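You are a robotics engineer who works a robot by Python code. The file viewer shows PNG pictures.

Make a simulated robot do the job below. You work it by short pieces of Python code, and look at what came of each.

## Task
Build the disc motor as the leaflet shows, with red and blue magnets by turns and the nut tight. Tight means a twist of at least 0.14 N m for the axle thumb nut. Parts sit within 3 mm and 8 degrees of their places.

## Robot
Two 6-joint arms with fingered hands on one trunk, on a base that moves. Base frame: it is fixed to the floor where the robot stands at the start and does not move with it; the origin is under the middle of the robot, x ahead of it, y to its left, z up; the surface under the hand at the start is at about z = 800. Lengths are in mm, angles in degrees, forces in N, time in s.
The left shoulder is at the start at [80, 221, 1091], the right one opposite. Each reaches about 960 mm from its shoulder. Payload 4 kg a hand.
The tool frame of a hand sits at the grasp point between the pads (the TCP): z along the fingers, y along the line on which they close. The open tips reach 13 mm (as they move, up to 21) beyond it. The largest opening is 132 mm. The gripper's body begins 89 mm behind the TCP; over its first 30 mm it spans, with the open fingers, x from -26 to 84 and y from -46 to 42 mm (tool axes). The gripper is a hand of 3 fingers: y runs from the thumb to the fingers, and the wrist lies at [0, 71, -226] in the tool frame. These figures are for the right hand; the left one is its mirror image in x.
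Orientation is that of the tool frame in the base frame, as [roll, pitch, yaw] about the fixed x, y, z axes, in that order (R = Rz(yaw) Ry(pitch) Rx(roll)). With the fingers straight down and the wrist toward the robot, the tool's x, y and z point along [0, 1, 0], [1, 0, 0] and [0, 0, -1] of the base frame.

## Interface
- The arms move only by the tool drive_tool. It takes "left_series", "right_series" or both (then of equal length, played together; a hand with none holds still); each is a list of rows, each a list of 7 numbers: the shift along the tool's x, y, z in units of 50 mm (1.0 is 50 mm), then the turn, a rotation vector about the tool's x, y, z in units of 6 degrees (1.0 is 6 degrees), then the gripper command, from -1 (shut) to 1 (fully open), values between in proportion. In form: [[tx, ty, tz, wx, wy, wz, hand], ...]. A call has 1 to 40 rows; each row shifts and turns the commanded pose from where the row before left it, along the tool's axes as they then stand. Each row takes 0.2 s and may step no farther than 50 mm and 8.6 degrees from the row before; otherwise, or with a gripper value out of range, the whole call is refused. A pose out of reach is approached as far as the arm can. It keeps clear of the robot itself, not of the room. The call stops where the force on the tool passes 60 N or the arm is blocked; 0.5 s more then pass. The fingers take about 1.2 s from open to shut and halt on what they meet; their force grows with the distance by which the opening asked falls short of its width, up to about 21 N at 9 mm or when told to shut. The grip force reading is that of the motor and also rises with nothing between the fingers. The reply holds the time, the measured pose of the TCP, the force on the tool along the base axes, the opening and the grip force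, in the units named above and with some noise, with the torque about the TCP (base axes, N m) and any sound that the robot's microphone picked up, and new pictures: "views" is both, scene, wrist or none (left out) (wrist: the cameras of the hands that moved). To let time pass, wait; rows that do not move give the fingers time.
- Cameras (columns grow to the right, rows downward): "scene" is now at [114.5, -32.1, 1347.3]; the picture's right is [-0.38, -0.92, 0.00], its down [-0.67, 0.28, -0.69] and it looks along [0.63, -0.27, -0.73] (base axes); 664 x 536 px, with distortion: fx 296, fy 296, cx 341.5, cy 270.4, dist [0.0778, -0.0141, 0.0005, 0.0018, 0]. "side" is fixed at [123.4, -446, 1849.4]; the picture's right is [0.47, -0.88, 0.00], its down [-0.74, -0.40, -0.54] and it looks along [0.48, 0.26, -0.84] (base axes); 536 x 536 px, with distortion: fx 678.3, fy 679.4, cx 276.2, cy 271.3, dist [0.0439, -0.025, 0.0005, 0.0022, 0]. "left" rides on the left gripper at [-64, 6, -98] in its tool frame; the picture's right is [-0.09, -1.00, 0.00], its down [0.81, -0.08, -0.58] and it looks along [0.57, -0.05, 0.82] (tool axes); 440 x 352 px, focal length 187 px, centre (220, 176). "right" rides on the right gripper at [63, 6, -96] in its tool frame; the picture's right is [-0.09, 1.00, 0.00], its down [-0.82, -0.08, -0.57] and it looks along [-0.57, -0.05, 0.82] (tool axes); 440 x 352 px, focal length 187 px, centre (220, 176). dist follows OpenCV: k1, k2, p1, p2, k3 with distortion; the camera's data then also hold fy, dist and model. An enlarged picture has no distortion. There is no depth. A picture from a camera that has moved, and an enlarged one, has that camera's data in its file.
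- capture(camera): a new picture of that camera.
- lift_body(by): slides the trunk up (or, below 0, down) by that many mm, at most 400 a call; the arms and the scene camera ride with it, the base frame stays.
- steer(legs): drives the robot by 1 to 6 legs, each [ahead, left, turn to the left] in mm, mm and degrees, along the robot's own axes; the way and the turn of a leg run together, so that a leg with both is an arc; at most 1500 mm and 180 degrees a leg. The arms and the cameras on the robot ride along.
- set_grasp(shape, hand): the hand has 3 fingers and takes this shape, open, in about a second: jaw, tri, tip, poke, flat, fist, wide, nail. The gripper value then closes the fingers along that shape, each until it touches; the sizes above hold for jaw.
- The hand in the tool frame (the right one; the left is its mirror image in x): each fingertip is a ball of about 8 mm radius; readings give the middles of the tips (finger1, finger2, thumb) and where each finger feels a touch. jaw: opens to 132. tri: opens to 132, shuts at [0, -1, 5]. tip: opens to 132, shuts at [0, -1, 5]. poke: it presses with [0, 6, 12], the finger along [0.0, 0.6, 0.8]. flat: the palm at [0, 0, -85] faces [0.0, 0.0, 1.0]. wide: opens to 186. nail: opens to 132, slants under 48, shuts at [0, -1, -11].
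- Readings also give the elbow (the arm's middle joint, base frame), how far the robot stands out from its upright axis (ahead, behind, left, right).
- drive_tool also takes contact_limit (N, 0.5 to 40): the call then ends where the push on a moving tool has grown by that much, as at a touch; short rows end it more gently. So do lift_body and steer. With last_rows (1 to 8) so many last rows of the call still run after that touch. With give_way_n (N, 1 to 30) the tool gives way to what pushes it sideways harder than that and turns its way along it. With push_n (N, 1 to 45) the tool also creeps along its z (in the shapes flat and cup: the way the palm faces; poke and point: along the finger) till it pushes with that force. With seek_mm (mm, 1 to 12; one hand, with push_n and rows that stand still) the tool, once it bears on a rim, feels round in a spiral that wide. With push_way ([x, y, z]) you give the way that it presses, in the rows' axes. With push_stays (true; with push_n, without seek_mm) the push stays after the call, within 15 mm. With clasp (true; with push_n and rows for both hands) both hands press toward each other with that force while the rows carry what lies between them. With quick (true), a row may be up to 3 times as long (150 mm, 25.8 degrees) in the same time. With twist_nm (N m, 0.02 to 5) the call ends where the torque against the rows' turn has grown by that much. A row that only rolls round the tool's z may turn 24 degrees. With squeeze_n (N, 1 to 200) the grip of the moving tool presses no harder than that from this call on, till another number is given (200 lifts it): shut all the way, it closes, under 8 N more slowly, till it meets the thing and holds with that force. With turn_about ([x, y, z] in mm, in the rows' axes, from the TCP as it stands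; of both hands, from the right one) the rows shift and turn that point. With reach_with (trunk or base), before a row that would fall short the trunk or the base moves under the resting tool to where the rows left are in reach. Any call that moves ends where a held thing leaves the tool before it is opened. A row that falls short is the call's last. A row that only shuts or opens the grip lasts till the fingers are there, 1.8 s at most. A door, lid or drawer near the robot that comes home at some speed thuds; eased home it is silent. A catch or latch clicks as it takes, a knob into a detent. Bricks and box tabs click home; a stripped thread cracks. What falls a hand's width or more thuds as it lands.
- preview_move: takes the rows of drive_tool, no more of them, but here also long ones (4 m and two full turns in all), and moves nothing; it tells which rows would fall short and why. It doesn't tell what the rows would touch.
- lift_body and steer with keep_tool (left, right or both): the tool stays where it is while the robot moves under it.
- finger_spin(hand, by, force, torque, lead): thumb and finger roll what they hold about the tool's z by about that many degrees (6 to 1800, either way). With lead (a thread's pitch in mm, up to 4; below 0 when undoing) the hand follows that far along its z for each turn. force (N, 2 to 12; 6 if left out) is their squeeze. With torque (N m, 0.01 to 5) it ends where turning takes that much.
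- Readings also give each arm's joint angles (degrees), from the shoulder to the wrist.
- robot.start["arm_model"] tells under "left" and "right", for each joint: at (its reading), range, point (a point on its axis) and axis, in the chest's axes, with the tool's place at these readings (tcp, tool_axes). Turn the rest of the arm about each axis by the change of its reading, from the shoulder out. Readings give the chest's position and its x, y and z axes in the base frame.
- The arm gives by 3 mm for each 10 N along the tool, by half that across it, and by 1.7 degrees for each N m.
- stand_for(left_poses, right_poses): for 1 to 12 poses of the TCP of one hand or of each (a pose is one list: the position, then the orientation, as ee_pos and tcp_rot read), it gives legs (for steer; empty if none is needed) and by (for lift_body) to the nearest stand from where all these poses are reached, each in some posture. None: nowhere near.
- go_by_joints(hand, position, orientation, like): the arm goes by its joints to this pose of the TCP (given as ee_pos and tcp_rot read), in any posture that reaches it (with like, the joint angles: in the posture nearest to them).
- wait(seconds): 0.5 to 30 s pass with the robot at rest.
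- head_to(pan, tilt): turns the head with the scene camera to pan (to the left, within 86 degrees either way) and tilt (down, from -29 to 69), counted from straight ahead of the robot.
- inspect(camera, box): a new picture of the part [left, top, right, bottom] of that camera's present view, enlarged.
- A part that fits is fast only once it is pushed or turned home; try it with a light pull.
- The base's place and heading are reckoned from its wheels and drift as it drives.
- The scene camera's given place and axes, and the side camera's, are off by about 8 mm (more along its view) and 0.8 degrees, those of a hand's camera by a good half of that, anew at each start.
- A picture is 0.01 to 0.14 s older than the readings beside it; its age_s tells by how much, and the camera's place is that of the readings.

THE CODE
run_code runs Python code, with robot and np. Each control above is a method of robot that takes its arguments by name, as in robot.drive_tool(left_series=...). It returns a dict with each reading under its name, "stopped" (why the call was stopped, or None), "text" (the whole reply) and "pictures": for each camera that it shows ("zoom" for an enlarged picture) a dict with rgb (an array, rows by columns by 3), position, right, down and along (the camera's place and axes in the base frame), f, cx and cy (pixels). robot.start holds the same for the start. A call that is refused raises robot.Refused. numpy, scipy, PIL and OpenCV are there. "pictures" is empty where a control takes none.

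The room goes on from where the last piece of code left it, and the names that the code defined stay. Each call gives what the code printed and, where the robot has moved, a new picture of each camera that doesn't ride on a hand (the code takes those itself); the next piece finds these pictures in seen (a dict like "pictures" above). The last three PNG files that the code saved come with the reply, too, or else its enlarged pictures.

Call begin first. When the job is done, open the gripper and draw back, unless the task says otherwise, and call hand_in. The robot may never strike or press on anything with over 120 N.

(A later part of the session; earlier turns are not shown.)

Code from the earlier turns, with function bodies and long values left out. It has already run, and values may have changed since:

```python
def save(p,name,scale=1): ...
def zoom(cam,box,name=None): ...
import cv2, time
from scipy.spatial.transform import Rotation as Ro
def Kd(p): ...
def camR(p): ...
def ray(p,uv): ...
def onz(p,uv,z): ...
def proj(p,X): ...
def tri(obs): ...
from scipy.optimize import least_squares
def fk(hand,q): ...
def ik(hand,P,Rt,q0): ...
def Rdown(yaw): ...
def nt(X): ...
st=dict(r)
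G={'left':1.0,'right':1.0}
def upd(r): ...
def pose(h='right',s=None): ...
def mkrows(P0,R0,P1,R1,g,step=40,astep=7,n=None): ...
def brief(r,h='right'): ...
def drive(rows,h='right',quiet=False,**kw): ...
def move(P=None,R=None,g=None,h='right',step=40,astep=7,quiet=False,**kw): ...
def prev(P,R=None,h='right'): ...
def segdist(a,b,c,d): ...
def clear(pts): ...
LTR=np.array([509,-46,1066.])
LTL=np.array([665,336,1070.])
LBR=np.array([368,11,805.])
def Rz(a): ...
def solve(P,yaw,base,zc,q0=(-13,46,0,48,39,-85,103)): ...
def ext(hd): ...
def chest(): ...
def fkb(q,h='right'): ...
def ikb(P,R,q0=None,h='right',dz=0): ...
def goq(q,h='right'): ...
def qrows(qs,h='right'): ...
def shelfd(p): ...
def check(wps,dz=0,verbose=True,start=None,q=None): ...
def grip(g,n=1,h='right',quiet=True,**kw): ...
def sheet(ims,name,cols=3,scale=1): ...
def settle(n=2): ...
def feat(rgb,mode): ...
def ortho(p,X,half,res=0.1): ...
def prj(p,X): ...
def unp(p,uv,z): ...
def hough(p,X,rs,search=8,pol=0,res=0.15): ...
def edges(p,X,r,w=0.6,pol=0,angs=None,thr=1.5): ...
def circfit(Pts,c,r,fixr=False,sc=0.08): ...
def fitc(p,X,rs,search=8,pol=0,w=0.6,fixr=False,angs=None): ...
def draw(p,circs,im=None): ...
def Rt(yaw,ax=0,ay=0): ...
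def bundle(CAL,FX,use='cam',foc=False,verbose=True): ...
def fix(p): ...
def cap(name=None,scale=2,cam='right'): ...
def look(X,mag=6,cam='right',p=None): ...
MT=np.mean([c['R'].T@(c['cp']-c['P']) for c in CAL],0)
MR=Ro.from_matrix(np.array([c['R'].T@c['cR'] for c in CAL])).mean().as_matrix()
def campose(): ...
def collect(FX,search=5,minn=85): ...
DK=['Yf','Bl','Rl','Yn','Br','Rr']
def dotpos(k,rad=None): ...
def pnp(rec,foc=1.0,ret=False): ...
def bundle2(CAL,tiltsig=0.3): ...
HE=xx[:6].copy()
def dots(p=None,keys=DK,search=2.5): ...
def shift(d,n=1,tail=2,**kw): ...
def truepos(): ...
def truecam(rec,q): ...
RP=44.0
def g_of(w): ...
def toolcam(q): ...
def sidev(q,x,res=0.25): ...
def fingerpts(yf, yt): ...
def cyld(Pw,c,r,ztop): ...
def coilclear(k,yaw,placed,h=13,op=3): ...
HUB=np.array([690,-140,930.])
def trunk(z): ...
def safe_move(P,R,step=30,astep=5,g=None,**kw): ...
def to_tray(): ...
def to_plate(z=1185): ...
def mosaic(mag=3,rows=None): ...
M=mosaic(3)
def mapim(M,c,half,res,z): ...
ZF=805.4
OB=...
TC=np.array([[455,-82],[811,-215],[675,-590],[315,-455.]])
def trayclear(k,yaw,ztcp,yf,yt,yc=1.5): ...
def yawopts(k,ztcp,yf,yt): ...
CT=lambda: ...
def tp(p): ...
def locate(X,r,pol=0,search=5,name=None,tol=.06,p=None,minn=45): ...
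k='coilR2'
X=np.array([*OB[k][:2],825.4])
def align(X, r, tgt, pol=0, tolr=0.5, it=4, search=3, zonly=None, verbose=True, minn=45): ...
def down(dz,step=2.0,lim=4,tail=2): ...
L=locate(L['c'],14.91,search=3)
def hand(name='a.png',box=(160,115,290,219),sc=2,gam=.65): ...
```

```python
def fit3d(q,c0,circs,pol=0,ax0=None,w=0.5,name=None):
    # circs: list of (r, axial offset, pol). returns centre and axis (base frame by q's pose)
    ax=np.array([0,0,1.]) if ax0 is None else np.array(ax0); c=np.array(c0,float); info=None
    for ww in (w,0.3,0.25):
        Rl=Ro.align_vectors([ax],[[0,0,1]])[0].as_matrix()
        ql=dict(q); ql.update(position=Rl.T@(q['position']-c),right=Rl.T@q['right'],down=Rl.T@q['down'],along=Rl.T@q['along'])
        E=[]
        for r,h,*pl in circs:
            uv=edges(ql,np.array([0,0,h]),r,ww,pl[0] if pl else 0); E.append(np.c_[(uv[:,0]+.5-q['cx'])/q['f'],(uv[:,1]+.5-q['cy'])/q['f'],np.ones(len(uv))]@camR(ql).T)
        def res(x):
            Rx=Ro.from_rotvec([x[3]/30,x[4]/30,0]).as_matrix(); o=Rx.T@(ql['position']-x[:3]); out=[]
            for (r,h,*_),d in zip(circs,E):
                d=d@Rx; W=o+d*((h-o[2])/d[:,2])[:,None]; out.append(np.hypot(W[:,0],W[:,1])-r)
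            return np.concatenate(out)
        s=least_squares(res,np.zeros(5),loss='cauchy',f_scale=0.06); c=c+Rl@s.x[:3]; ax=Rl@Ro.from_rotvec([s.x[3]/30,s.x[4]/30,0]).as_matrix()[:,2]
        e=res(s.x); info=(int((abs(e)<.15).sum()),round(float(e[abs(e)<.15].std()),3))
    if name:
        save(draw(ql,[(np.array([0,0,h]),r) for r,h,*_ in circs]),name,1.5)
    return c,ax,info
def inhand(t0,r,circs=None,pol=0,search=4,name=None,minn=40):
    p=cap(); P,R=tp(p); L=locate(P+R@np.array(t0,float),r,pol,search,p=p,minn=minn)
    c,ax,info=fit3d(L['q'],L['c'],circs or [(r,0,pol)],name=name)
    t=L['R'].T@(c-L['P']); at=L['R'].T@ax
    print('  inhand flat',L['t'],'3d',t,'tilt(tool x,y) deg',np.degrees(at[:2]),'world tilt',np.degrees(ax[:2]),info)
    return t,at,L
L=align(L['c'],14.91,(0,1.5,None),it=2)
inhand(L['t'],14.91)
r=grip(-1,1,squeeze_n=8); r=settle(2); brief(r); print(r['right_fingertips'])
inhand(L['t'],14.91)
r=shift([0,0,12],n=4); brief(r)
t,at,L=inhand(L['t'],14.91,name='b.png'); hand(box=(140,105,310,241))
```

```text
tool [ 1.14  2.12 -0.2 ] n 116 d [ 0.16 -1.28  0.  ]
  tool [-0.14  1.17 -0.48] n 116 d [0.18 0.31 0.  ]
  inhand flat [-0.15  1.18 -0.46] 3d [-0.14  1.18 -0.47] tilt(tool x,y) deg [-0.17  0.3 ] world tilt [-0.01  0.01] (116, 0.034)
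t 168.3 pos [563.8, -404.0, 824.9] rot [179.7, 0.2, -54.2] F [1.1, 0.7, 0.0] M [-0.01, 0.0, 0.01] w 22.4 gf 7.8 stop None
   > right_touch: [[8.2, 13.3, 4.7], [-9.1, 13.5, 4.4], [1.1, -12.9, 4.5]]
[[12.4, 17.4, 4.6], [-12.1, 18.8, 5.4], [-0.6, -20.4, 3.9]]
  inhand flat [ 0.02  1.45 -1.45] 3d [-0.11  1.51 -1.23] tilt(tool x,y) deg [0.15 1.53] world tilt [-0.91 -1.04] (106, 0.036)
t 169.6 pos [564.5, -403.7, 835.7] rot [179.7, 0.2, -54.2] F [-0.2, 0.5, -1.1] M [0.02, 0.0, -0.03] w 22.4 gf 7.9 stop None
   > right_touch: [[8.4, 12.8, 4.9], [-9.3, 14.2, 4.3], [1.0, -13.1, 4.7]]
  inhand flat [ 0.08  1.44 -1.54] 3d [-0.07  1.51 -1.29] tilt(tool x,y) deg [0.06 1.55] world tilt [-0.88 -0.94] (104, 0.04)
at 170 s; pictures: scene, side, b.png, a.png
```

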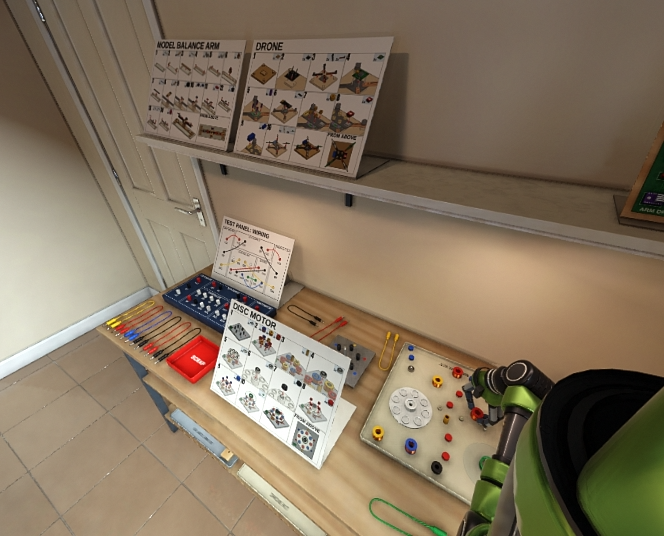

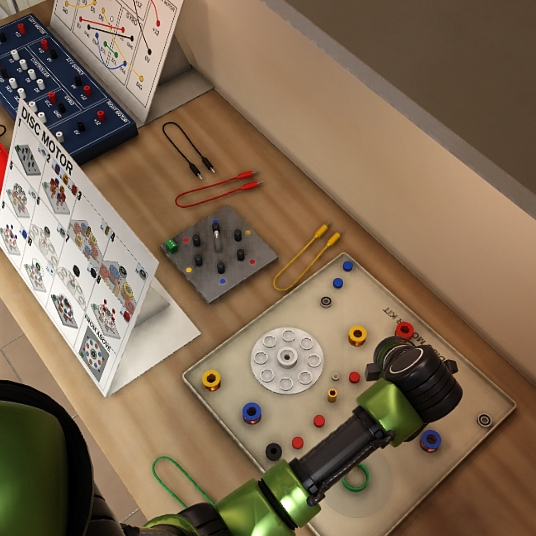

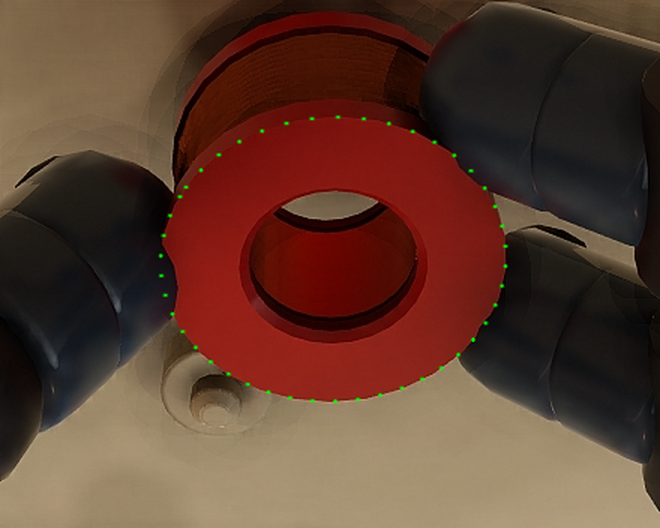

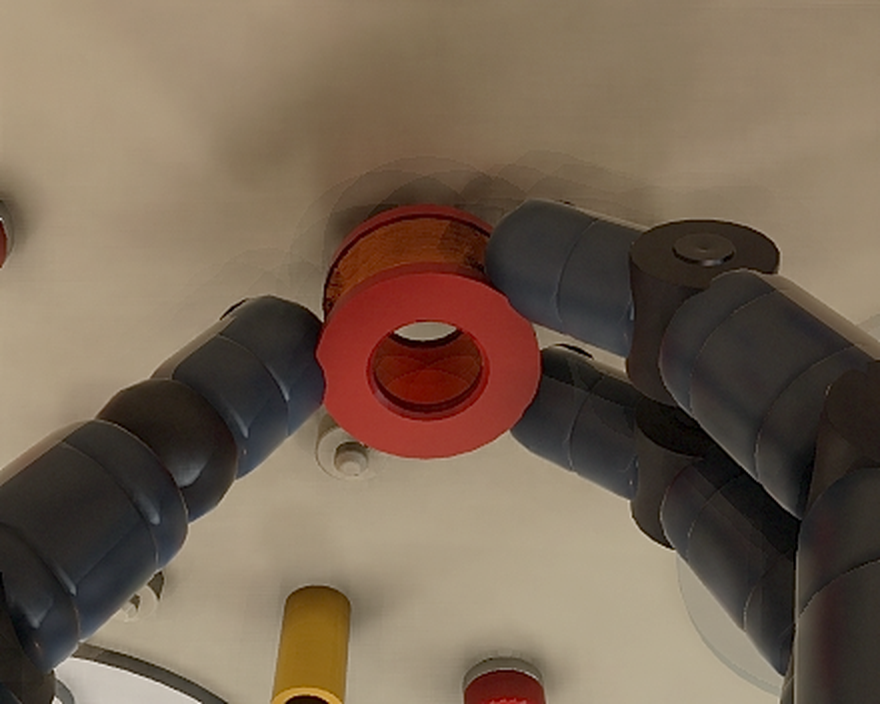

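```python
def plateloc(p=None,search=2.5,verbose=False):
    # returns correction to add to reported positions so that the dots sit at their nominal places, and the plate's turn
    p=p or cap(); obs={}
    for k in DK:
        c=dotpos(k); u,v=prj(p,c)[0]
        if not(10<u<430 and 10<v<330): continue
        q=look(c,6,p=p); f=fitc(q,c,[4.975],search,0)
        if f and f['n']>75 and f['rms']<0.06 and abs(f['r']-4.975)<0.12:
            cc=q['rgb'][tuple(prj(q,f['c'])[0][::-1].round().astype(int).clip(0,[351,439]))].astype(float)
            if cc.max()-cc.min()>0.35*cc.max(): obs[k]=np.c_[(f['uv'][:,0]+.5-q['cx'])/q['f'],(f['uv'][:,1]+.5-q['cy'])/q['f'],np.ones(f['n'])]@camR(q).T
    assert len(obs)>=1,'no dots'
    def res(x):
        c=p['position']+x[:3]; Rr=Ro.from_rotvec(x[3:6]/100).as_matrix(); o=[x[3:5]/0.15*0.3,x[5:6]/0.6*0.3,x[2:3]/1.0*0.3]
        for k,d in obs.items():
            X=dotpos(k); d=d@Rr.T; W=c+d*((X[2]-c[2])/d[:,2])[:,None]; o.append(np.hypot(W[:,0]-X[0],W[:,1]-X[1])-4.975)
        return np.concatenate(o)
    s=least_squares(res,np.zeros(6),loss='soft_l1',f_scale=.3); x=s.x
    Rr=Ro.from_rotvec(x[3:6]/100).as_matrix(); P,R=tp(p); Rn=Rr@R; Pn=p['position']+x[:3]-Rn@CT()
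    if verbose: print('  dots',list(obs),'corr',Pn-P,np.degrees(x[3:6]/100),'rms',s.fun[4:].std().round(3))
    return Pn,Rn,list(obs)
def Rup(yaw,at):
    R=Rdown(yaw); return Ro.align_vectors([[0,0,1]],[R@at])[0].as_matrix()@R
def servo(target,tb,tol=0.4,it=6,loc=None,ztol=1.2):
    # tb: tool coords of the point to bring to target (plate frame)
    for i in range(it):
        P,R,ks_=(loc or plateloc)(); d=np.array(target)-(P+R@tb); print('  err',d,ks_)
        if np.linalg.norm(d[:2])<tol and abs(d[2])<ztol or i==it-1: break
        if abs(d[2])<ztol*.7: d[2]=0
        shift(d*(1 if np.linalg.norm(d)>1.5 else 0.85),n=max(1,int(np.linalg.norm(d)/4)))
    return d,P,R
to_plate(1165)
t,at,L=inhand(t,14.91); tb=t-at*20
k='Rl'; R=Rup(-47,at); T=dotpos(k,RP)+[0,0,22]
safe_move(T+[0,0,58]-R@tb,R,step=20); settle()
print(plateloc(verbose=True)[2])
safe_move(T+[0,0,20]-R@tb,R,step=10); settle()
plateloc(verbose=True); cap('a.png')
```

```text
inhand flat [ 0.03  1.11 -1.22] 3d [ 0.04  1.15 -1.2 ] tilt(tool x,y) deg [0.05 1.11] world tilt [-0.47 -0.89] (101, 0.037)
Traceback (most recent call last):
  File "code51", line 35, in <module>
    safe_move(T+[0,0,58]-R@tb,R,step=20); settle()
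    ~~~~~~~~~^^^^^^^^^^^^^^^^^^^^^^^^^^^
  File "code47", line 10, in safe_move
    assert o['err']<1.5 and o['leaf']>55 and o['hand']>45 and o['shelf']>75 and o['elbz']>900 and o['wall']>12,o
           ^^^^^^^^^^^^^^^^^^^^^^^^^^^^^^^^^^^^^^^^^^^^^^^^^^^^^^^^^^^^^^^^^^^^^^^^^^^^^^^^^^^^^^^^^^^^^^^^^^^
AssertionError: {'err': 0.0, 'leaf': 45.0, 'hand': 97.5, 'shelf': 218.5, 'elbz': 924.1, 'marg': 5.5, 'wall': 148.0}
at 178 s; pictures: scene, side, 470_zoom.png
```

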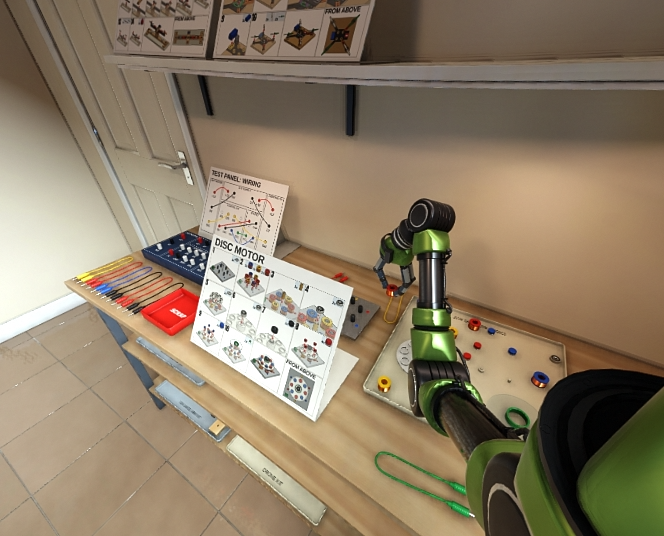

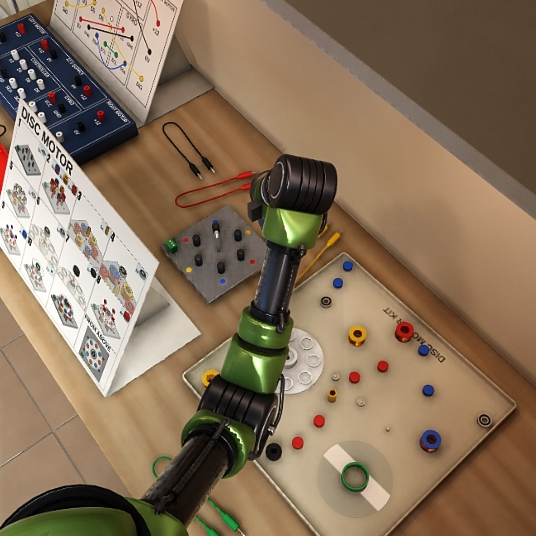

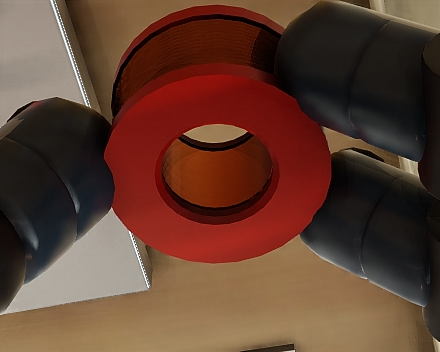

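```python
_LP=np.vstack([LTR+(LTL-LTR)*np.linspace(0,1,80)[:,None],LTR+(LBR-LTR)*np.linspace(0,1,70)[:,None]])
def armballs(pts):
    B=[]
    for s in np.linspace(0,1,12): B.append([*(pts[1]+(pts[3]-pts[1])*s),55])
    for s in np.linspace(0,1,8): B.append([*(pts[3]+(pts[4]-pts[3])*s),58-18*s])
    for s in np.linspace(0,1,24): B.append([*(pts[4]+(pts[5]-pts[4])*s),37 if s<.2 else 29 if s<.62 else 42 if s<.85 else 55])
    for s in np.linspace(0,1,4): B.append([*(pts[5]+(pts[6]-pts[5])*s),50])
    return np.array(B)
def gap(pts):
    B=armballs(pts); return (np.linalg.norm(B[:,None,:3]-_LP[None],axis=2).min(1)-B[:,3]).min()
Sx=seen['side']; pts=fkb(st['right_joint angles'])[2]; im=Sx['rgb'].copy()
for b in armballs(pts)[12:]:
    u,v=proj(Sx,b[:3]+[4,-8,0])[0]; cv2.circle(im,(int(u),int(v)),int(b[3]*Sx['f']/((b[:3]-Sx['position'])@Sx['along'])),(255,255,0),1)
save(im[130:500,100:400],'a.png',2.2)
for dz in (0,-40):
 for yaw in (-47,-40,-30,-15):
    print(dz,yaw,[(z,round(gap(ikb([*dotpos('Rl',RP)[:2],z],Rdown(yaw),dz=dz)[2])),round(ikb([*dotpos('Rl',RP)[:2],z],Rdown(yaw),dz=dz)[2][3][2])) for z in (910,890,870,855,840)])
```

```text
0 -47 [(910, 12, 939), (890, 18, 929), (870, 23, 921), (855, 27, 915), (840, 31, 910)]
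0 -40 [(910, 17, 941), (890, 23, 932), (870, 28, 923), (855, 32, 917), (840, 36, 912)]
0 -30 [(910, 24, 945), (890, 30, 936), (870, 35, 928), (855, 39, 922), (840, 42, 917)]
0 -15 [(910, 32, 955), (890, 38, 946), (870, 43, 938), (855, 47, 932), (840, 50, 926)]
-40 -47 [(910, 19, 919), (890, 25, 908), (870, 30, 899), (855, 34, 892), (840, 38, 885)]
-40 -40 [(910, 24, 921), (890, 30, 911), (870, 35, 901), (855, 40, 894), (840, 44, 887)]
-40 -30 [(910, 31, 926), (890, 37, 915), (870, 42, 905), (855, 46, 898), (840, 50, 892)]
-40 -15 [(910, 40, 935), (890, 45, 925), (870, 50, 915), (855, 54, 908), (840, 57, 902)]
at 178 s; pictures: a.png
```

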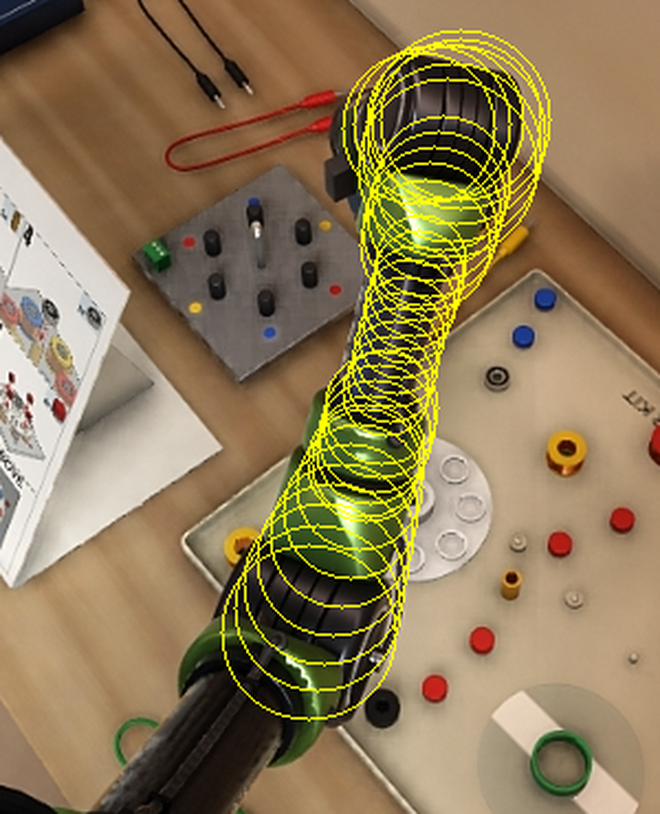

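```python
def clear(pts): return [round(gap(pts))+35]
R1=Rup(-15,at)
safe_move([700,-60,905],R1,step=20)
safe_move(T+[0,0,50]-R1@tb,R1,step=10); settle()
print(st['right_ee_pos'],gap(fkb(st['right_joint angles'])[2]))
plateloc(verbose=True)
def gapview(name='b.png'):
    a=zoom('side',[110,210,250,350]); sc=robot.capture(camera='scene')['pictures']['scene']; u,v=proj(sc,LTR)[0]
    b=zoom('scene',[float(u-50),float(v-45),float(u+62),float(v+45)]); save(np.hstack([a['rgb'],b['rgb']]),name)
gapview()
```

```text
[696.7, 35.2, 905.6] 32.14480821395607
  dots ['Yf', 'Bl', 'Rl', 'Br', 'Rr'] corr [-0.2  -0.99 -0.71] [-0.    0.03  0.03] rms 0.027
at 182 s; pictures: scene, side, b.png
```

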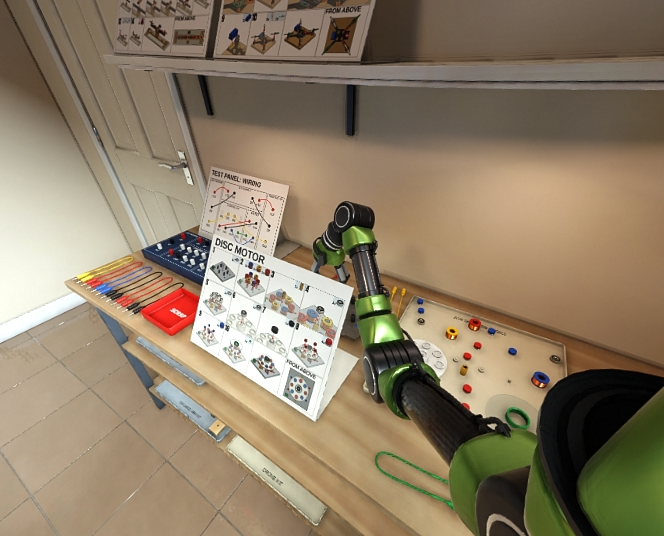

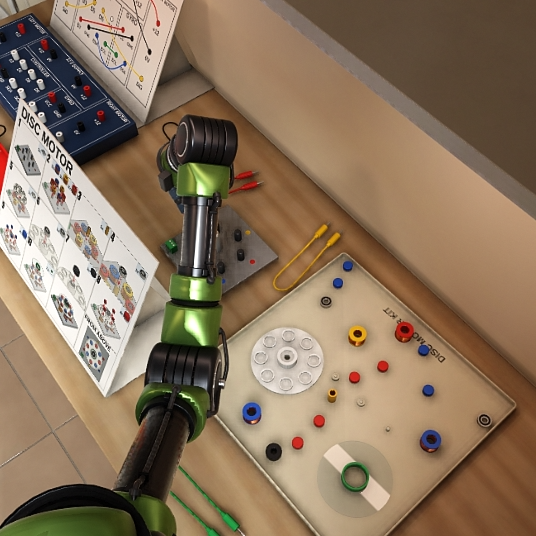

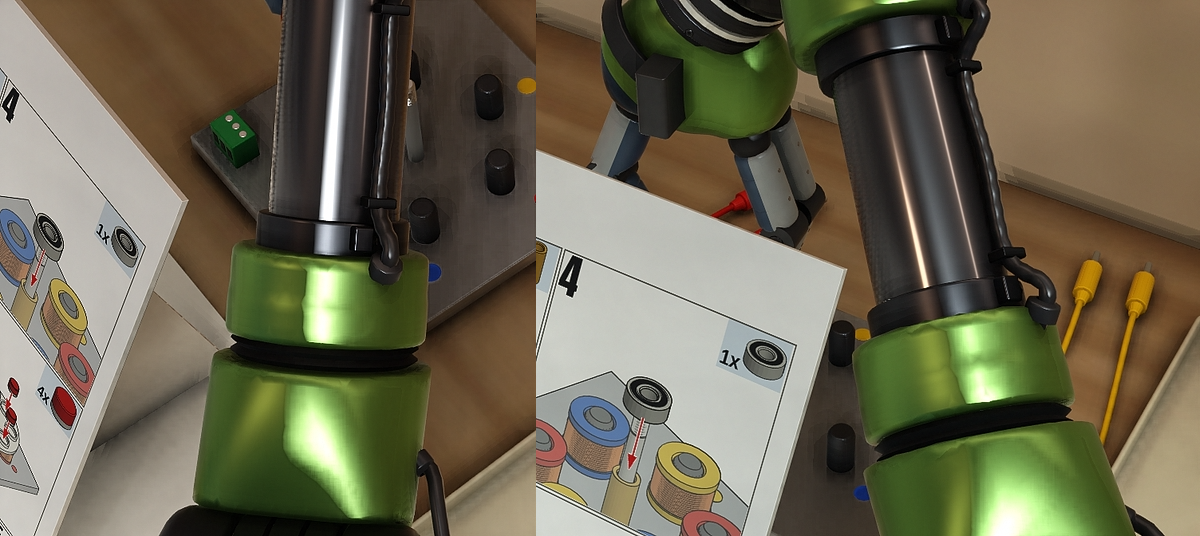

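```python
print([(y,round(float(coilclear('Rl',y,[],23,1)),1)) for y in range(-46,-28,3)])
safe_move(T+[0,0,36]-R1@tb,R1,step=8)
R=Rup(-37,at); safe_move(T+[0,0,33]-R@tb,R,step=8,astep=2.5); settle(); gapview()
safe_move(T+[0,0,12]-R@tb,R,step=5); settle()
t,at,L=inhand(t,14.91); tb=t-at*20
d,P,Rn=servo(T+[0,0,3],tb); hand(box=(120,70,320,230))
```

```text
[(-46, 5.0), (-43, 4.2), (-40, 3.6), (-37, 3.1), (-34, 2.8), (-31, 1.9)]
  inhand flat [ 0.04  1.13 -1.21] 3d [ 0.06  1.13 -1.24] tilt(tool x,y) deg [-0.04  1.14] world tilt [0.02 0.1 ] (97, 0.042)
  err [-0.19  0.38 -9.36] ['Bl', 'Br', 'Rr']
  err [ 0.33  0.62 -0.32] ['Bl', 'Br', 'Rr']
  err [-0.11 -0.37  0.52] ['Bl', 'Br', 'Rr']
at 189 s; pictures: scene, side, b.png, a.png
```

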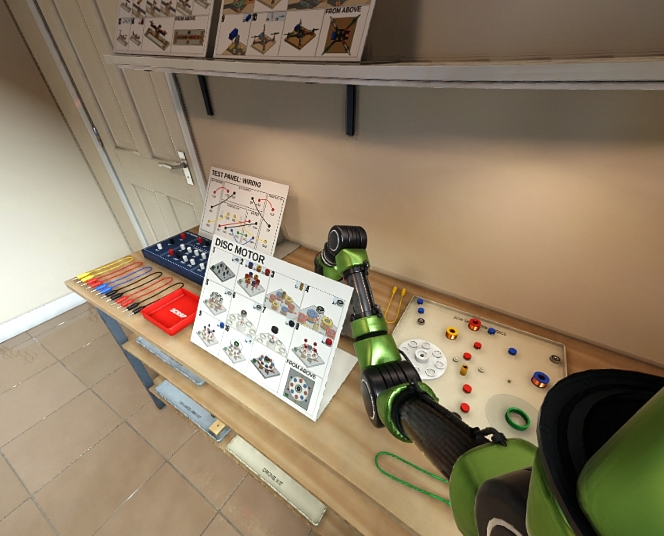

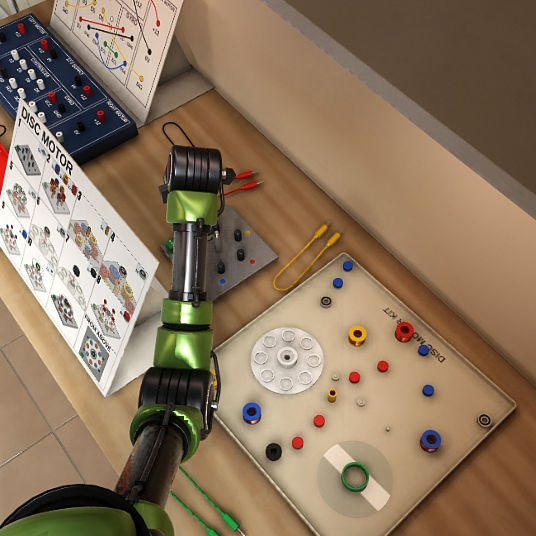

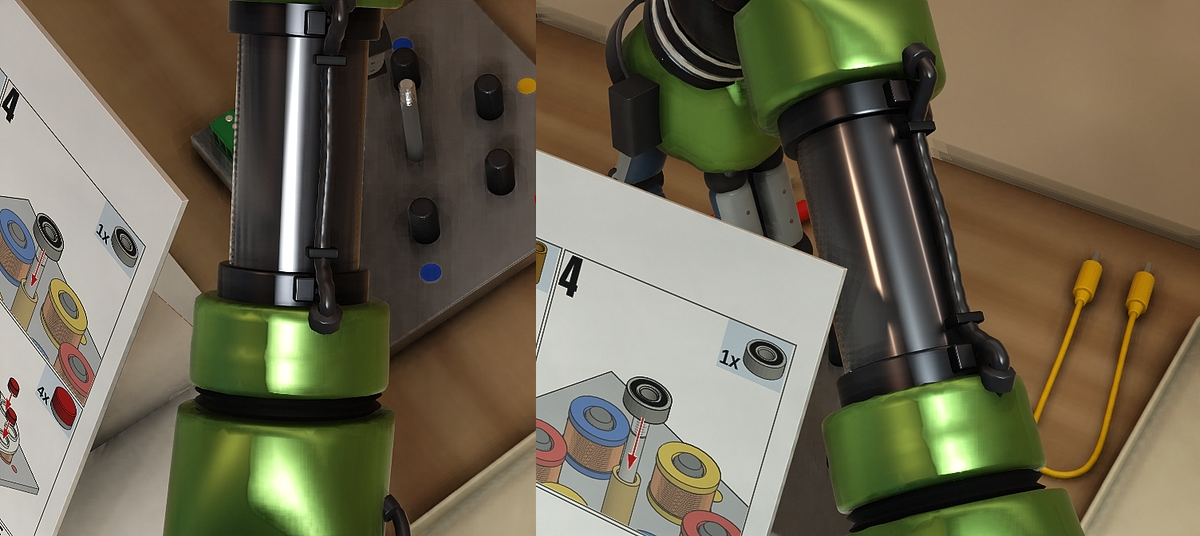

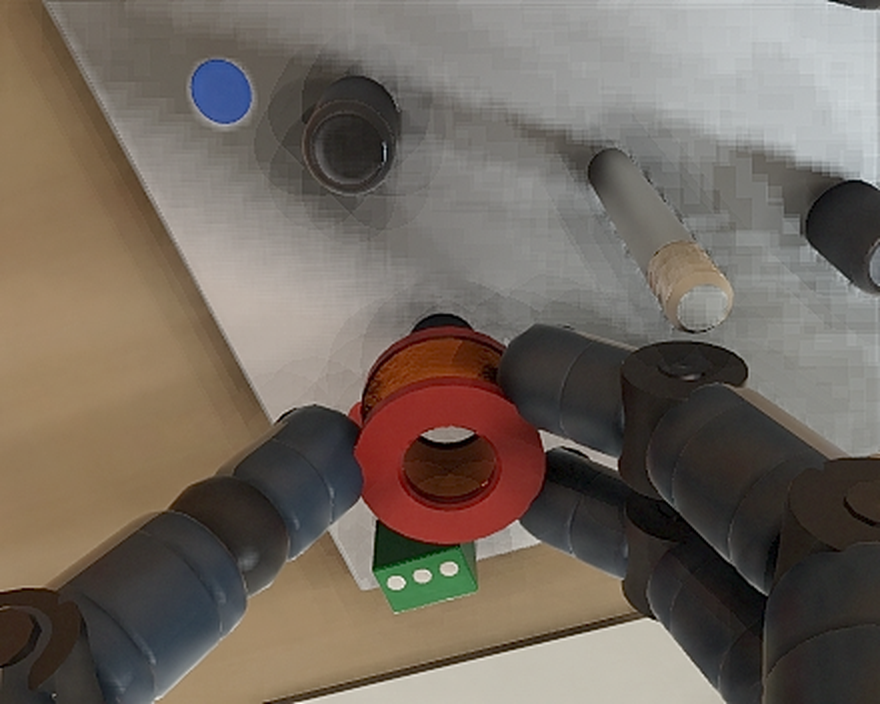

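```python
r=down(17,1.0,lim=3.5); brief(r)
P,Rn,_=plateloc(); t,at,L=inhand(t,14.91); print('bottom rel seat',P+Rn@(t-at*20)-dotpos(k,RP)); hand(box=(140,105,310,241))
```

```text
down 17 went 16.0 F [0.8, -0.1, -0.4] stop None
t 193.1 pos [698.0, 36.5, 840.8] rot [178.9, -0.1, -36.9] F [0.8, -0.1, -0.4] M [0.04, 0.03, -0.02] w 22.3 gf 7.5 stop None
   > right_touch: [[7.7, 13.1, 4.7], [-9.0, 12.7, 5.7], [1.1, -13.4, 4.0]]
  inhand flat [ 0.05  0.98 -1.22] 3d [-0.03  0.96 -1.11] tilt(tool x,y) deg [0.28 0.98] world tilt [0.29 0.1 ] (101, 0.041)
bottom rel seat [0.08 0.53 7.6 ]
at 193 s; pictures: scene, side, a.png
```

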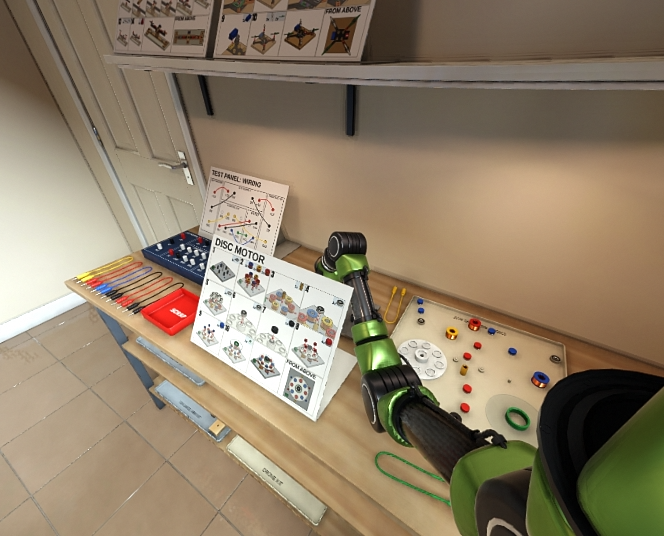

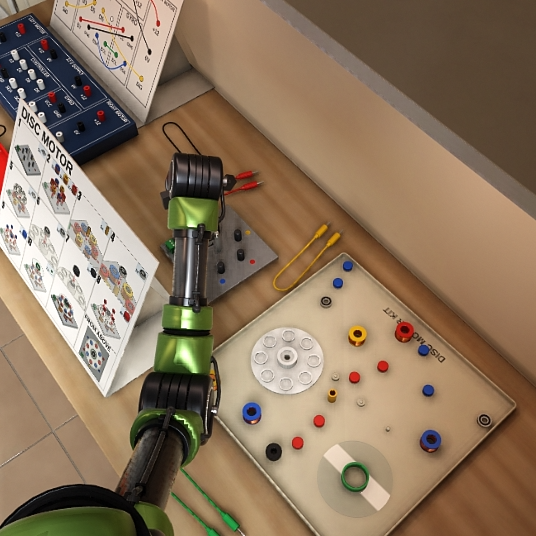

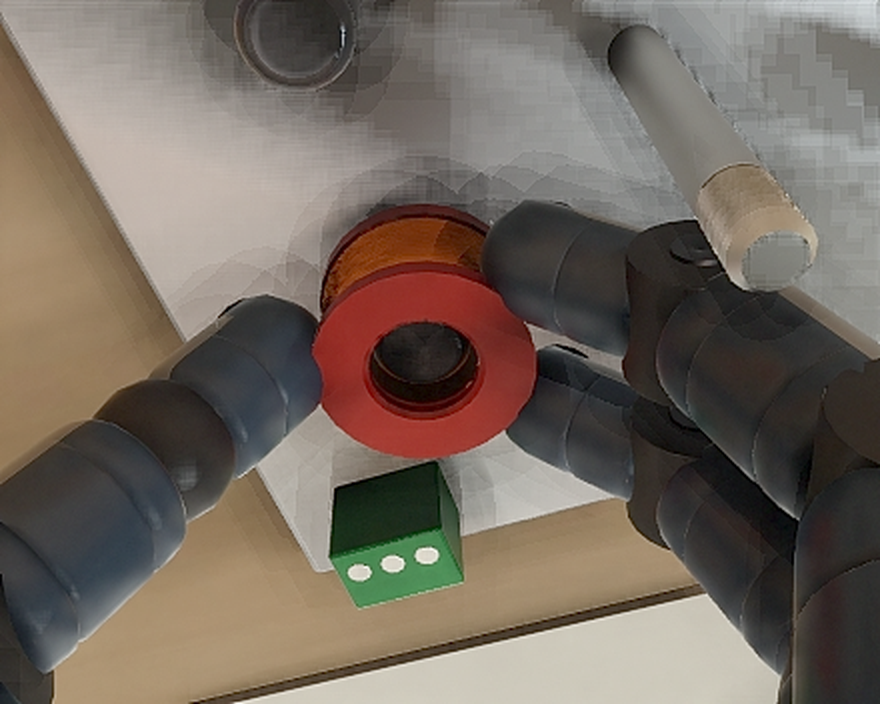

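```python
r=down(3,1.0,lim=3)
r=grip(g_of(31),2); brief(r)
r=shift([0,0,25],n=8); brief(r)
def seatcheck(X,r,pol=0,name=None,search=3,circs=None,loc=None):
    p=cap(); Pn,Rn,ks_=(loc or plateloc)(p); L=locate(X,r,pol,search,p=p,minn=40); c,ax,info=fit3d(L['q'],L['c'],circs or [(r,0,pol)],name=name)
    W=lambda c: Pn+Rn@(L['R'].T@(c-L['P']))
    print('  seat: flat',W(L['c'])-X,'3d',W(c)-X,'tilt',np.degrees((Rn@L['R'].T@ax)[:2]),info,ks_); return W(L['c'])
seatcheck(dotpos(k,RP)+[0,0,20],14.91,name='a.png')
```

```text
down 3 went 2.8 F [1.2, 0.8, -0.1] stop None
t 195.5 pos [696.5, 34.7, 837.6] rot [178.9, -0.1, -36.9] F [-0.5, 0.2, 0.7] M [0.01, 0.03, -0.01] w 30.1 gf 0.0 stop None
t 197.8 pos [697.6, 36.2, 861.8] rot [178.9, -0.1, -36.9] F [0.6, -0.6, -0.3] M [0.03, -0.04, 0.0] w 30.1 gf 0.1 stop None
  seat: flat [-0.1   1.01  0.06] 3d [-0.07  0.99  0.12] tilt [-0.04 -0.  ] (117, 0.033) ['Bl', 'Br', 'Rr']
at 198 s; pictures: scene, side, a.png
```

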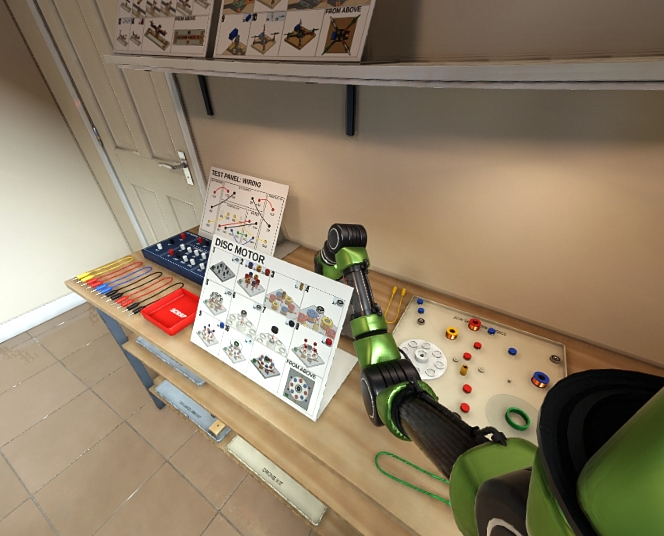

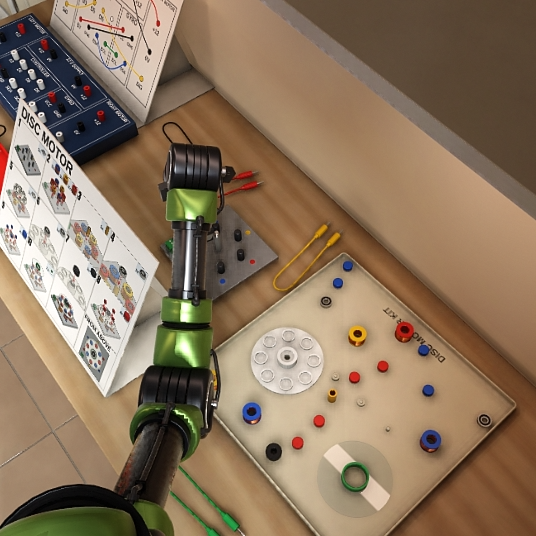

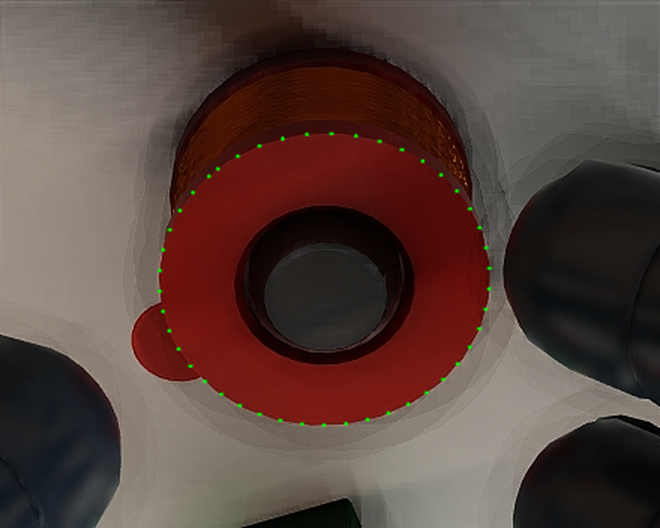

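```python
def trueq(q,Pn,Rn):
    Rc=Rn@MR@Ro.from_rotvec(HE[3:]/100).as_matrix(); t=dict(q); t.update(position=Pn+Rn@CT(),right=Rc[:,0],down=Rc[:,1],along=Rc[:,2]); return t
p=cap(); Pn,Rn,_=plateloc(p); ims=[]
for kk in ('Bl','Yf','Rr'):
    q=trueq(look(dotpos(kk,44.5)+[0,0,12],6,p=p),Pn,Rn); q['rgb']=(255*(q['rgb']/255.)**0.55).astype(np.uint8)
    ims.append(draw(q,[(dotpos(kk,45),6.5),(dotpos(kk,45)+[0,0,20],6.5),(dotpos(kk,45)+[0,0,22],4.5,(255,0,0))]))
sheet(ims,'a.png',3)
del OB['coilR2']
def leave_plate():
    P,R=pose(); yaw=st['right_tcp_rot'][2]
    if P[2]<892: safe_move([P[0],P[1],892],R,step=8)
    safe_move([P[0],min(P[1],P[1]*.5-25),912],Rt(-15),step=12,astep=4)
def pick_coil(k,yaw):
    X=np.array([*OB[k][:2],825.4]); grip(g_of(42),1,squeeze_n=8)
    safe_move(X+[0,0,75],Rt(yaw)); safe_move(X+[0,0,30],Rt(yaw),step=15); settle()
    L=locate(X,14.91,search=7); L=align(L['c'],14.91,(0,1.2,None),tolr=.7)
    r=down(L['t'][2]-0.5,3); assert not r['stopped']
    L=align(L['c'],14.91,(0,1.2,None),tolr=.7,it=3)
    r=grip(-1,1,squeeze_n=8); r=settle(2); print('  w',r['right_grip_width'],r['right_finger_force'])
    r=shift([0,0,15],n=4); t,at,L=inhand(L['t'],14.91); del OB[k]
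    P,R=pose(); safe_move(P+[0,0,65],R,step=15)
    return t,at
leave_plate(); to_tray()
t,at=pick_coil('coilY2',-40); hand('b.png',box=(140,105,310,241))
```

```text
tool [-0.3  -2.42 30.68] n 110 d [2.22 2.8  0.  ]
  tool [-0.14  1.77 31.08] n 111 d [-0.34 -0.51  0.  ]
  down 30.581305326327662 went 29.7 F [-0.1, -0.1, -0.4] stop None
  tool [-0.48  3.    0.72] n 118 d [-1.52 -1.07  0.  ]
  tool [0.38 0.75 0.09] n 118 d [0.58 0.1  0.  ]
  w 22.4 6.8
  inhand flat [ 0.26  1.24 -0.73] 3d [ 0.14  1.27 -0.54] tilt(tool x,y) deg [0.61 0.91] world tilt [-0.36 -0.78] (99, 0.038)
at 220 s; pictures: scene, side, a.png, b.png
```

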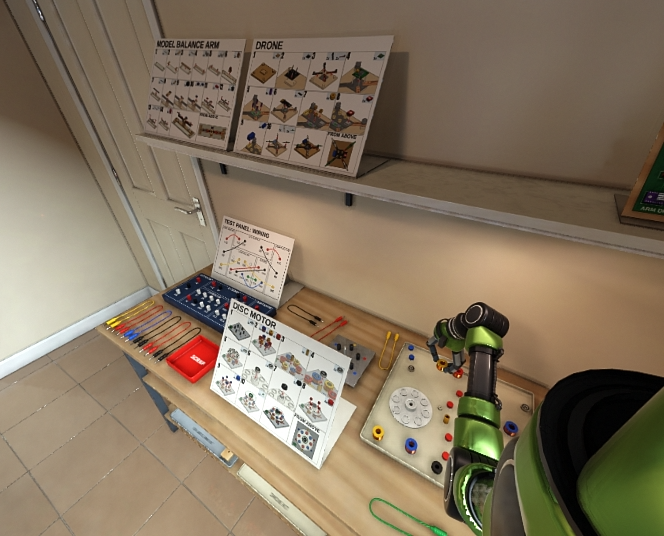

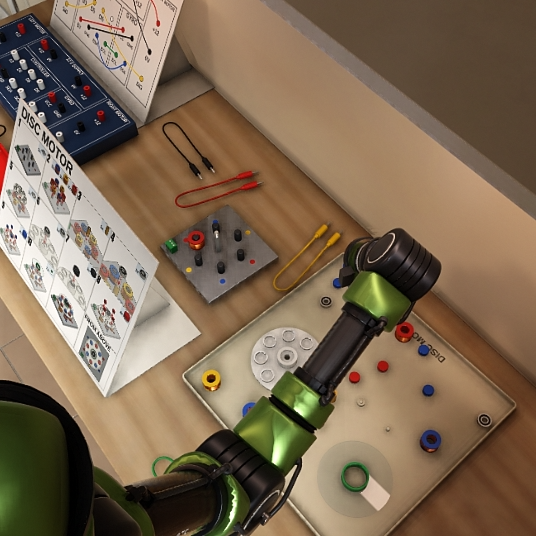

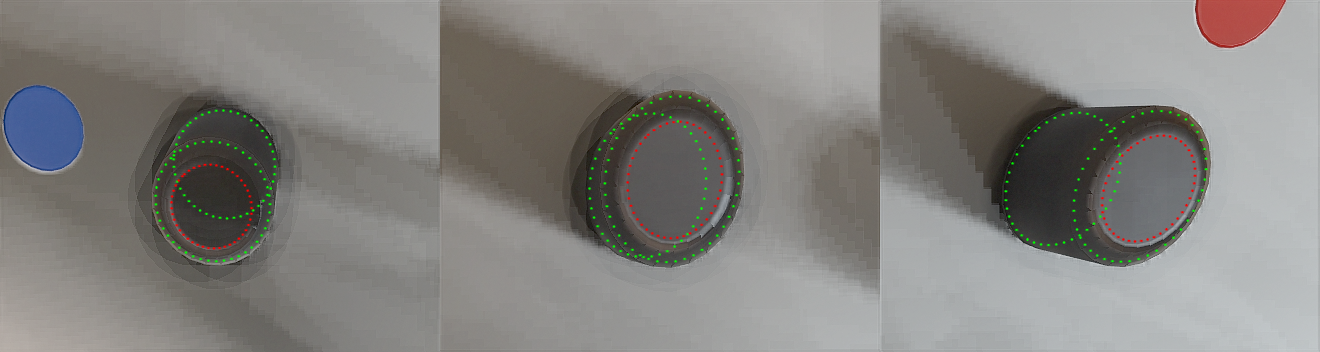

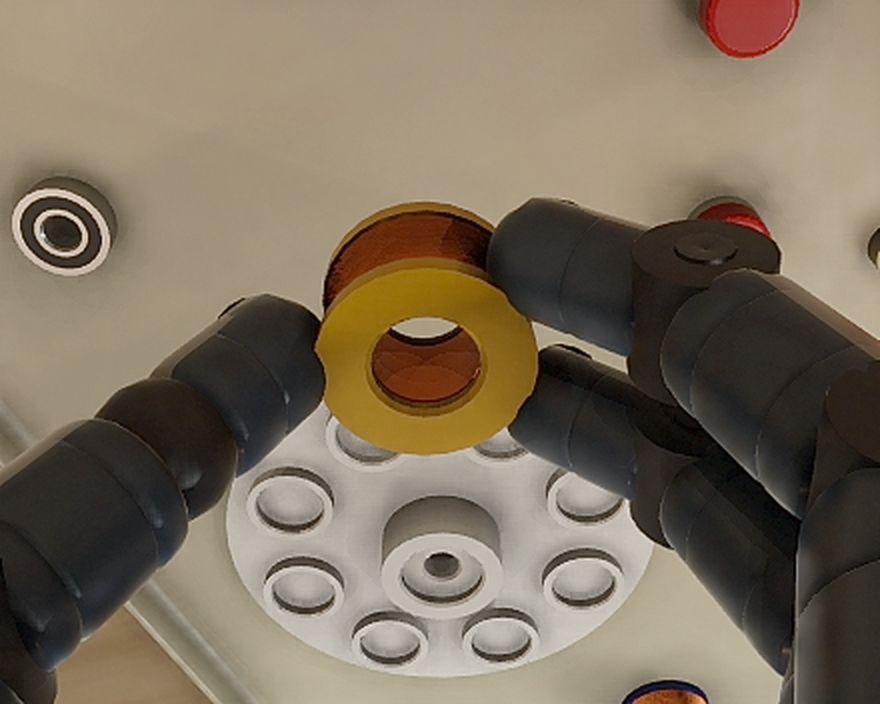

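```python
RP=45.0; placed=['Rl']
def place_coil(k,yaw,t,at,stop_h=6.0,trunkz=1175):
    print('model clearance',[(h,round(float(coilclear(k,yaw,placed,14.5+h,2)),1)) for h in (0,3,6,9)])
    to_plate(trunkz); t,at,L=inhand(t,14.91); tb=t-at*20
    T=dotpos(k,RP)+[0,0,22]; R=Rup(yaw,at); R1=Rup(-15,at)
    safe_move([700,-70,905],R1,step=20)
    safe_move(T+[0,0,46]-R@tb,R,step=12,astep=4)
    safe_move(T+[0,0,10]-R@tb,R,step=6); settle()
    t,at,L=inhand(t,14.91); tb=t-at*20
    d,P,Rn=servo(T+[0,0,3],tb); assert np.linalg.norm(d[:2])<0.8
    r=down(3-d[2]+22-stop_h,1.0,lim=3.5)
    P,Rn,_=plateloc(); t,at,L=inhand(t,14.91); e=P+Rn@(t-at*20)-dotpos(k,RP); print('bottom rel seat',e); q1=hand(None,box=(140,105,310,241))
    if e[2]>11: save(q1,'a.png',2); return False
    r=grip(g_of(31),2); r=shift([0,0,25],n=8); 
    seatcheck(dotpos(k,RP)+[0,0,20],14.91); q2=hand(None,box=(120,70,320,230)); sheet([q1,q2],'a.png',2,1.4); placed.append(k); return True
place_coil('Yn',6,t,at,trunkz=1185)
```

```text
model clearance [(0, 2.4), (3, 4.1), (6, 5.8), (9, 7.6)]
  inhand flat [ 0.58  1.22 -1.36] 3d [ 0.05  1.29 -0.51] tilt(tool x,y) deg [0.66 1.  ] world tilt [ 0.3  -1.45] (95, 0.041)
  inhand flat [-0.08  1.03 -0.25] 3d [ 0.02  1.01 -0.42] tilt(tool x,y) deg [0.37 0.23] world tilt [-0.31  0.68] (98, 0.035)
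  err [ 0.12 -1.02 -6.68] ['Rl', 'Rr']
  err [ 0.33  0.1  -0.68] ['Rl', 'Rr']
  down 19.67570305675372 went 20.0 F [1.5, 1.6, 0.7] stop None
  inhand flat [-0.24  0.65 -0.34] 3d [-0.03  0.69 -0.63] tilt(tool x,y) deg [0.09 0.33] world tilt [-0.7   1.11] (96, 0.046)
bottom rel seat [-0.06 -0.41  5.64]
  seat: flat [ 0.22 -0.18  0.14] 3d [ 0.21 -0.18  0.12] tilt [ 0.05 -0.19] (117, 0.036) ['Rl', 'Rr']
at 240 s; pictures: scene, side, a.png
```

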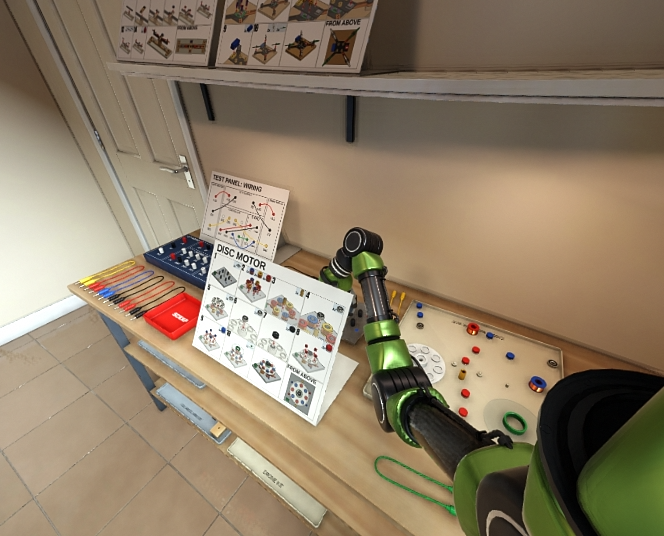

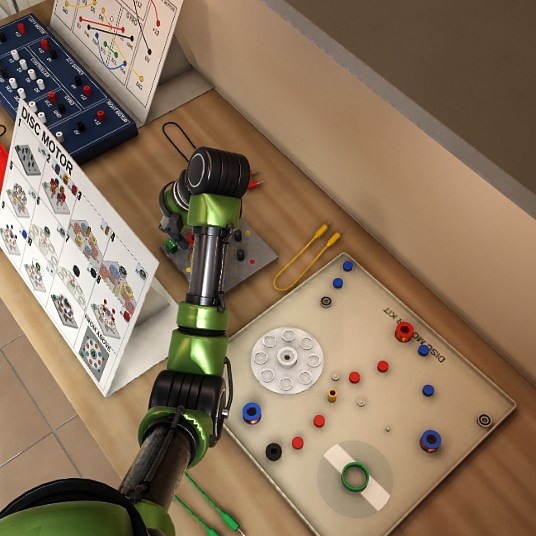

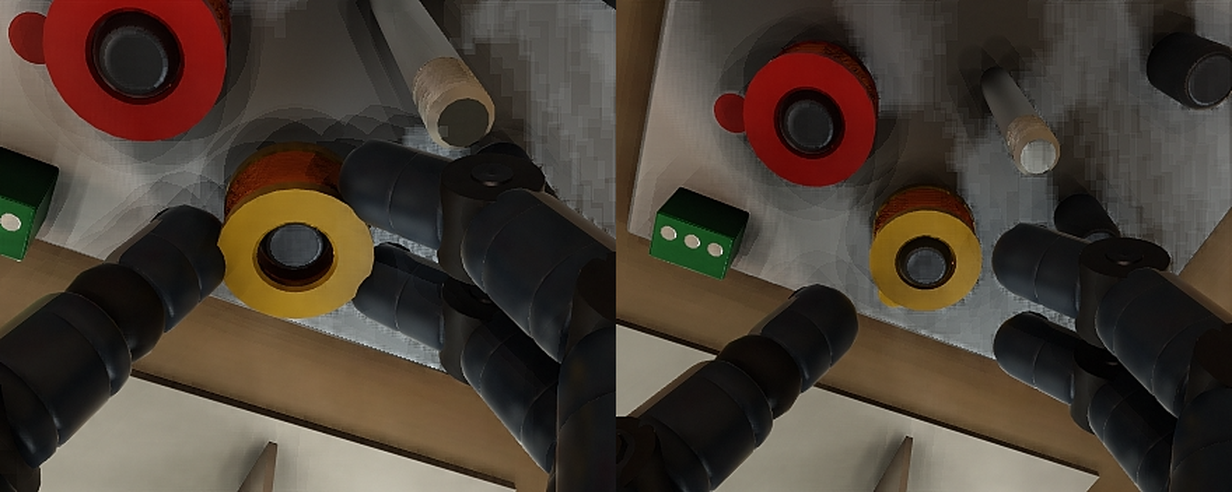

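```python
leave_plate(); to_tray()
t,at=pick_coil('coilB1',-35)
place_coil('Br',-29,t,at,stop_h=4,trunkz=1185)
```

```text
tool [-1.5  -0.92 28.5 ] n 120 d [0.12 2.68 0.  ]
  tool [-0.05  1.81 28.95] n 119 d [-0.3  -0.29  0.  ]
  down 28.4512831211415 went 29.4 F [0.3, 0.6, -0.3] stop None
  tool [-0.69  0.87  0.62] n 120 d [-0.37  0.67  0.  ]
  tool [0.39 1.16 1.51] n 120 d [ 0.35 -0.19  0.  ]
  w 21.9 7.5
  inhand flat [ 1.05  1.47 -0.16] 3d [0.02 1.6  1.37] tilt(tool x,y) deg [1.4  1.26] world tilt [ 0.24 -2.09] (95, 0.041)
model clearance [(0, 2.8), (3, 3.5), (6, 4.2), (9, 4.3)]
  inhand flat [0.49 1.21 0.56] 3d [-0.13  1.25  1.55] tilt(tool x,y) deg [1.03 0.92] world tilt [ 0.49 -1.38] (88, 0.035)
  inhand flat [-0.25  1.24  1.68] 3d [-0.12  1.25  1.48] tilt(tool x,y) deg [0.93 0.93] world tilt [-0.38 -0.06] (95, 0.042)
  err [-1.13 -0.23 -8.23] ['Yf', 'Bl', 'Rr']
  err [-0.45  0.23  0.49] ['Yf', 'Bl', 'Rr']
  err [-0.1   0.54  0.29] ['Yf', 'Bl', 'Rr']
  err [0.24 0.78 0.06] ['Yf', 'Bl', 'Rr']
  err [-0.28 -0.16 -0.13] ['Yf', 'Bl', 'Rr']
  down 21.125777802887228 went 23.5 F [-0.8, 0.3, -0.1] stop None
  inhand flat [0.21 0.91 0.64] 3d [-0.21  0.83  1.29] tilt(tool x,y) deg [ 2.02 -0.14] world tilt [1.12 0.32] (95, 0.04)
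bottom rel seat [ 0.24 -0.27  2.78]
  seat: flat [ 0.43 -0.12  0.29] 3d [ 0.42 -0.11  0.27] tilt [-0.04  0.04] (118, 0.036) ['Yf', 'Bl', 'Rr']
at 284 s; pictures: scene, side, a.png
```

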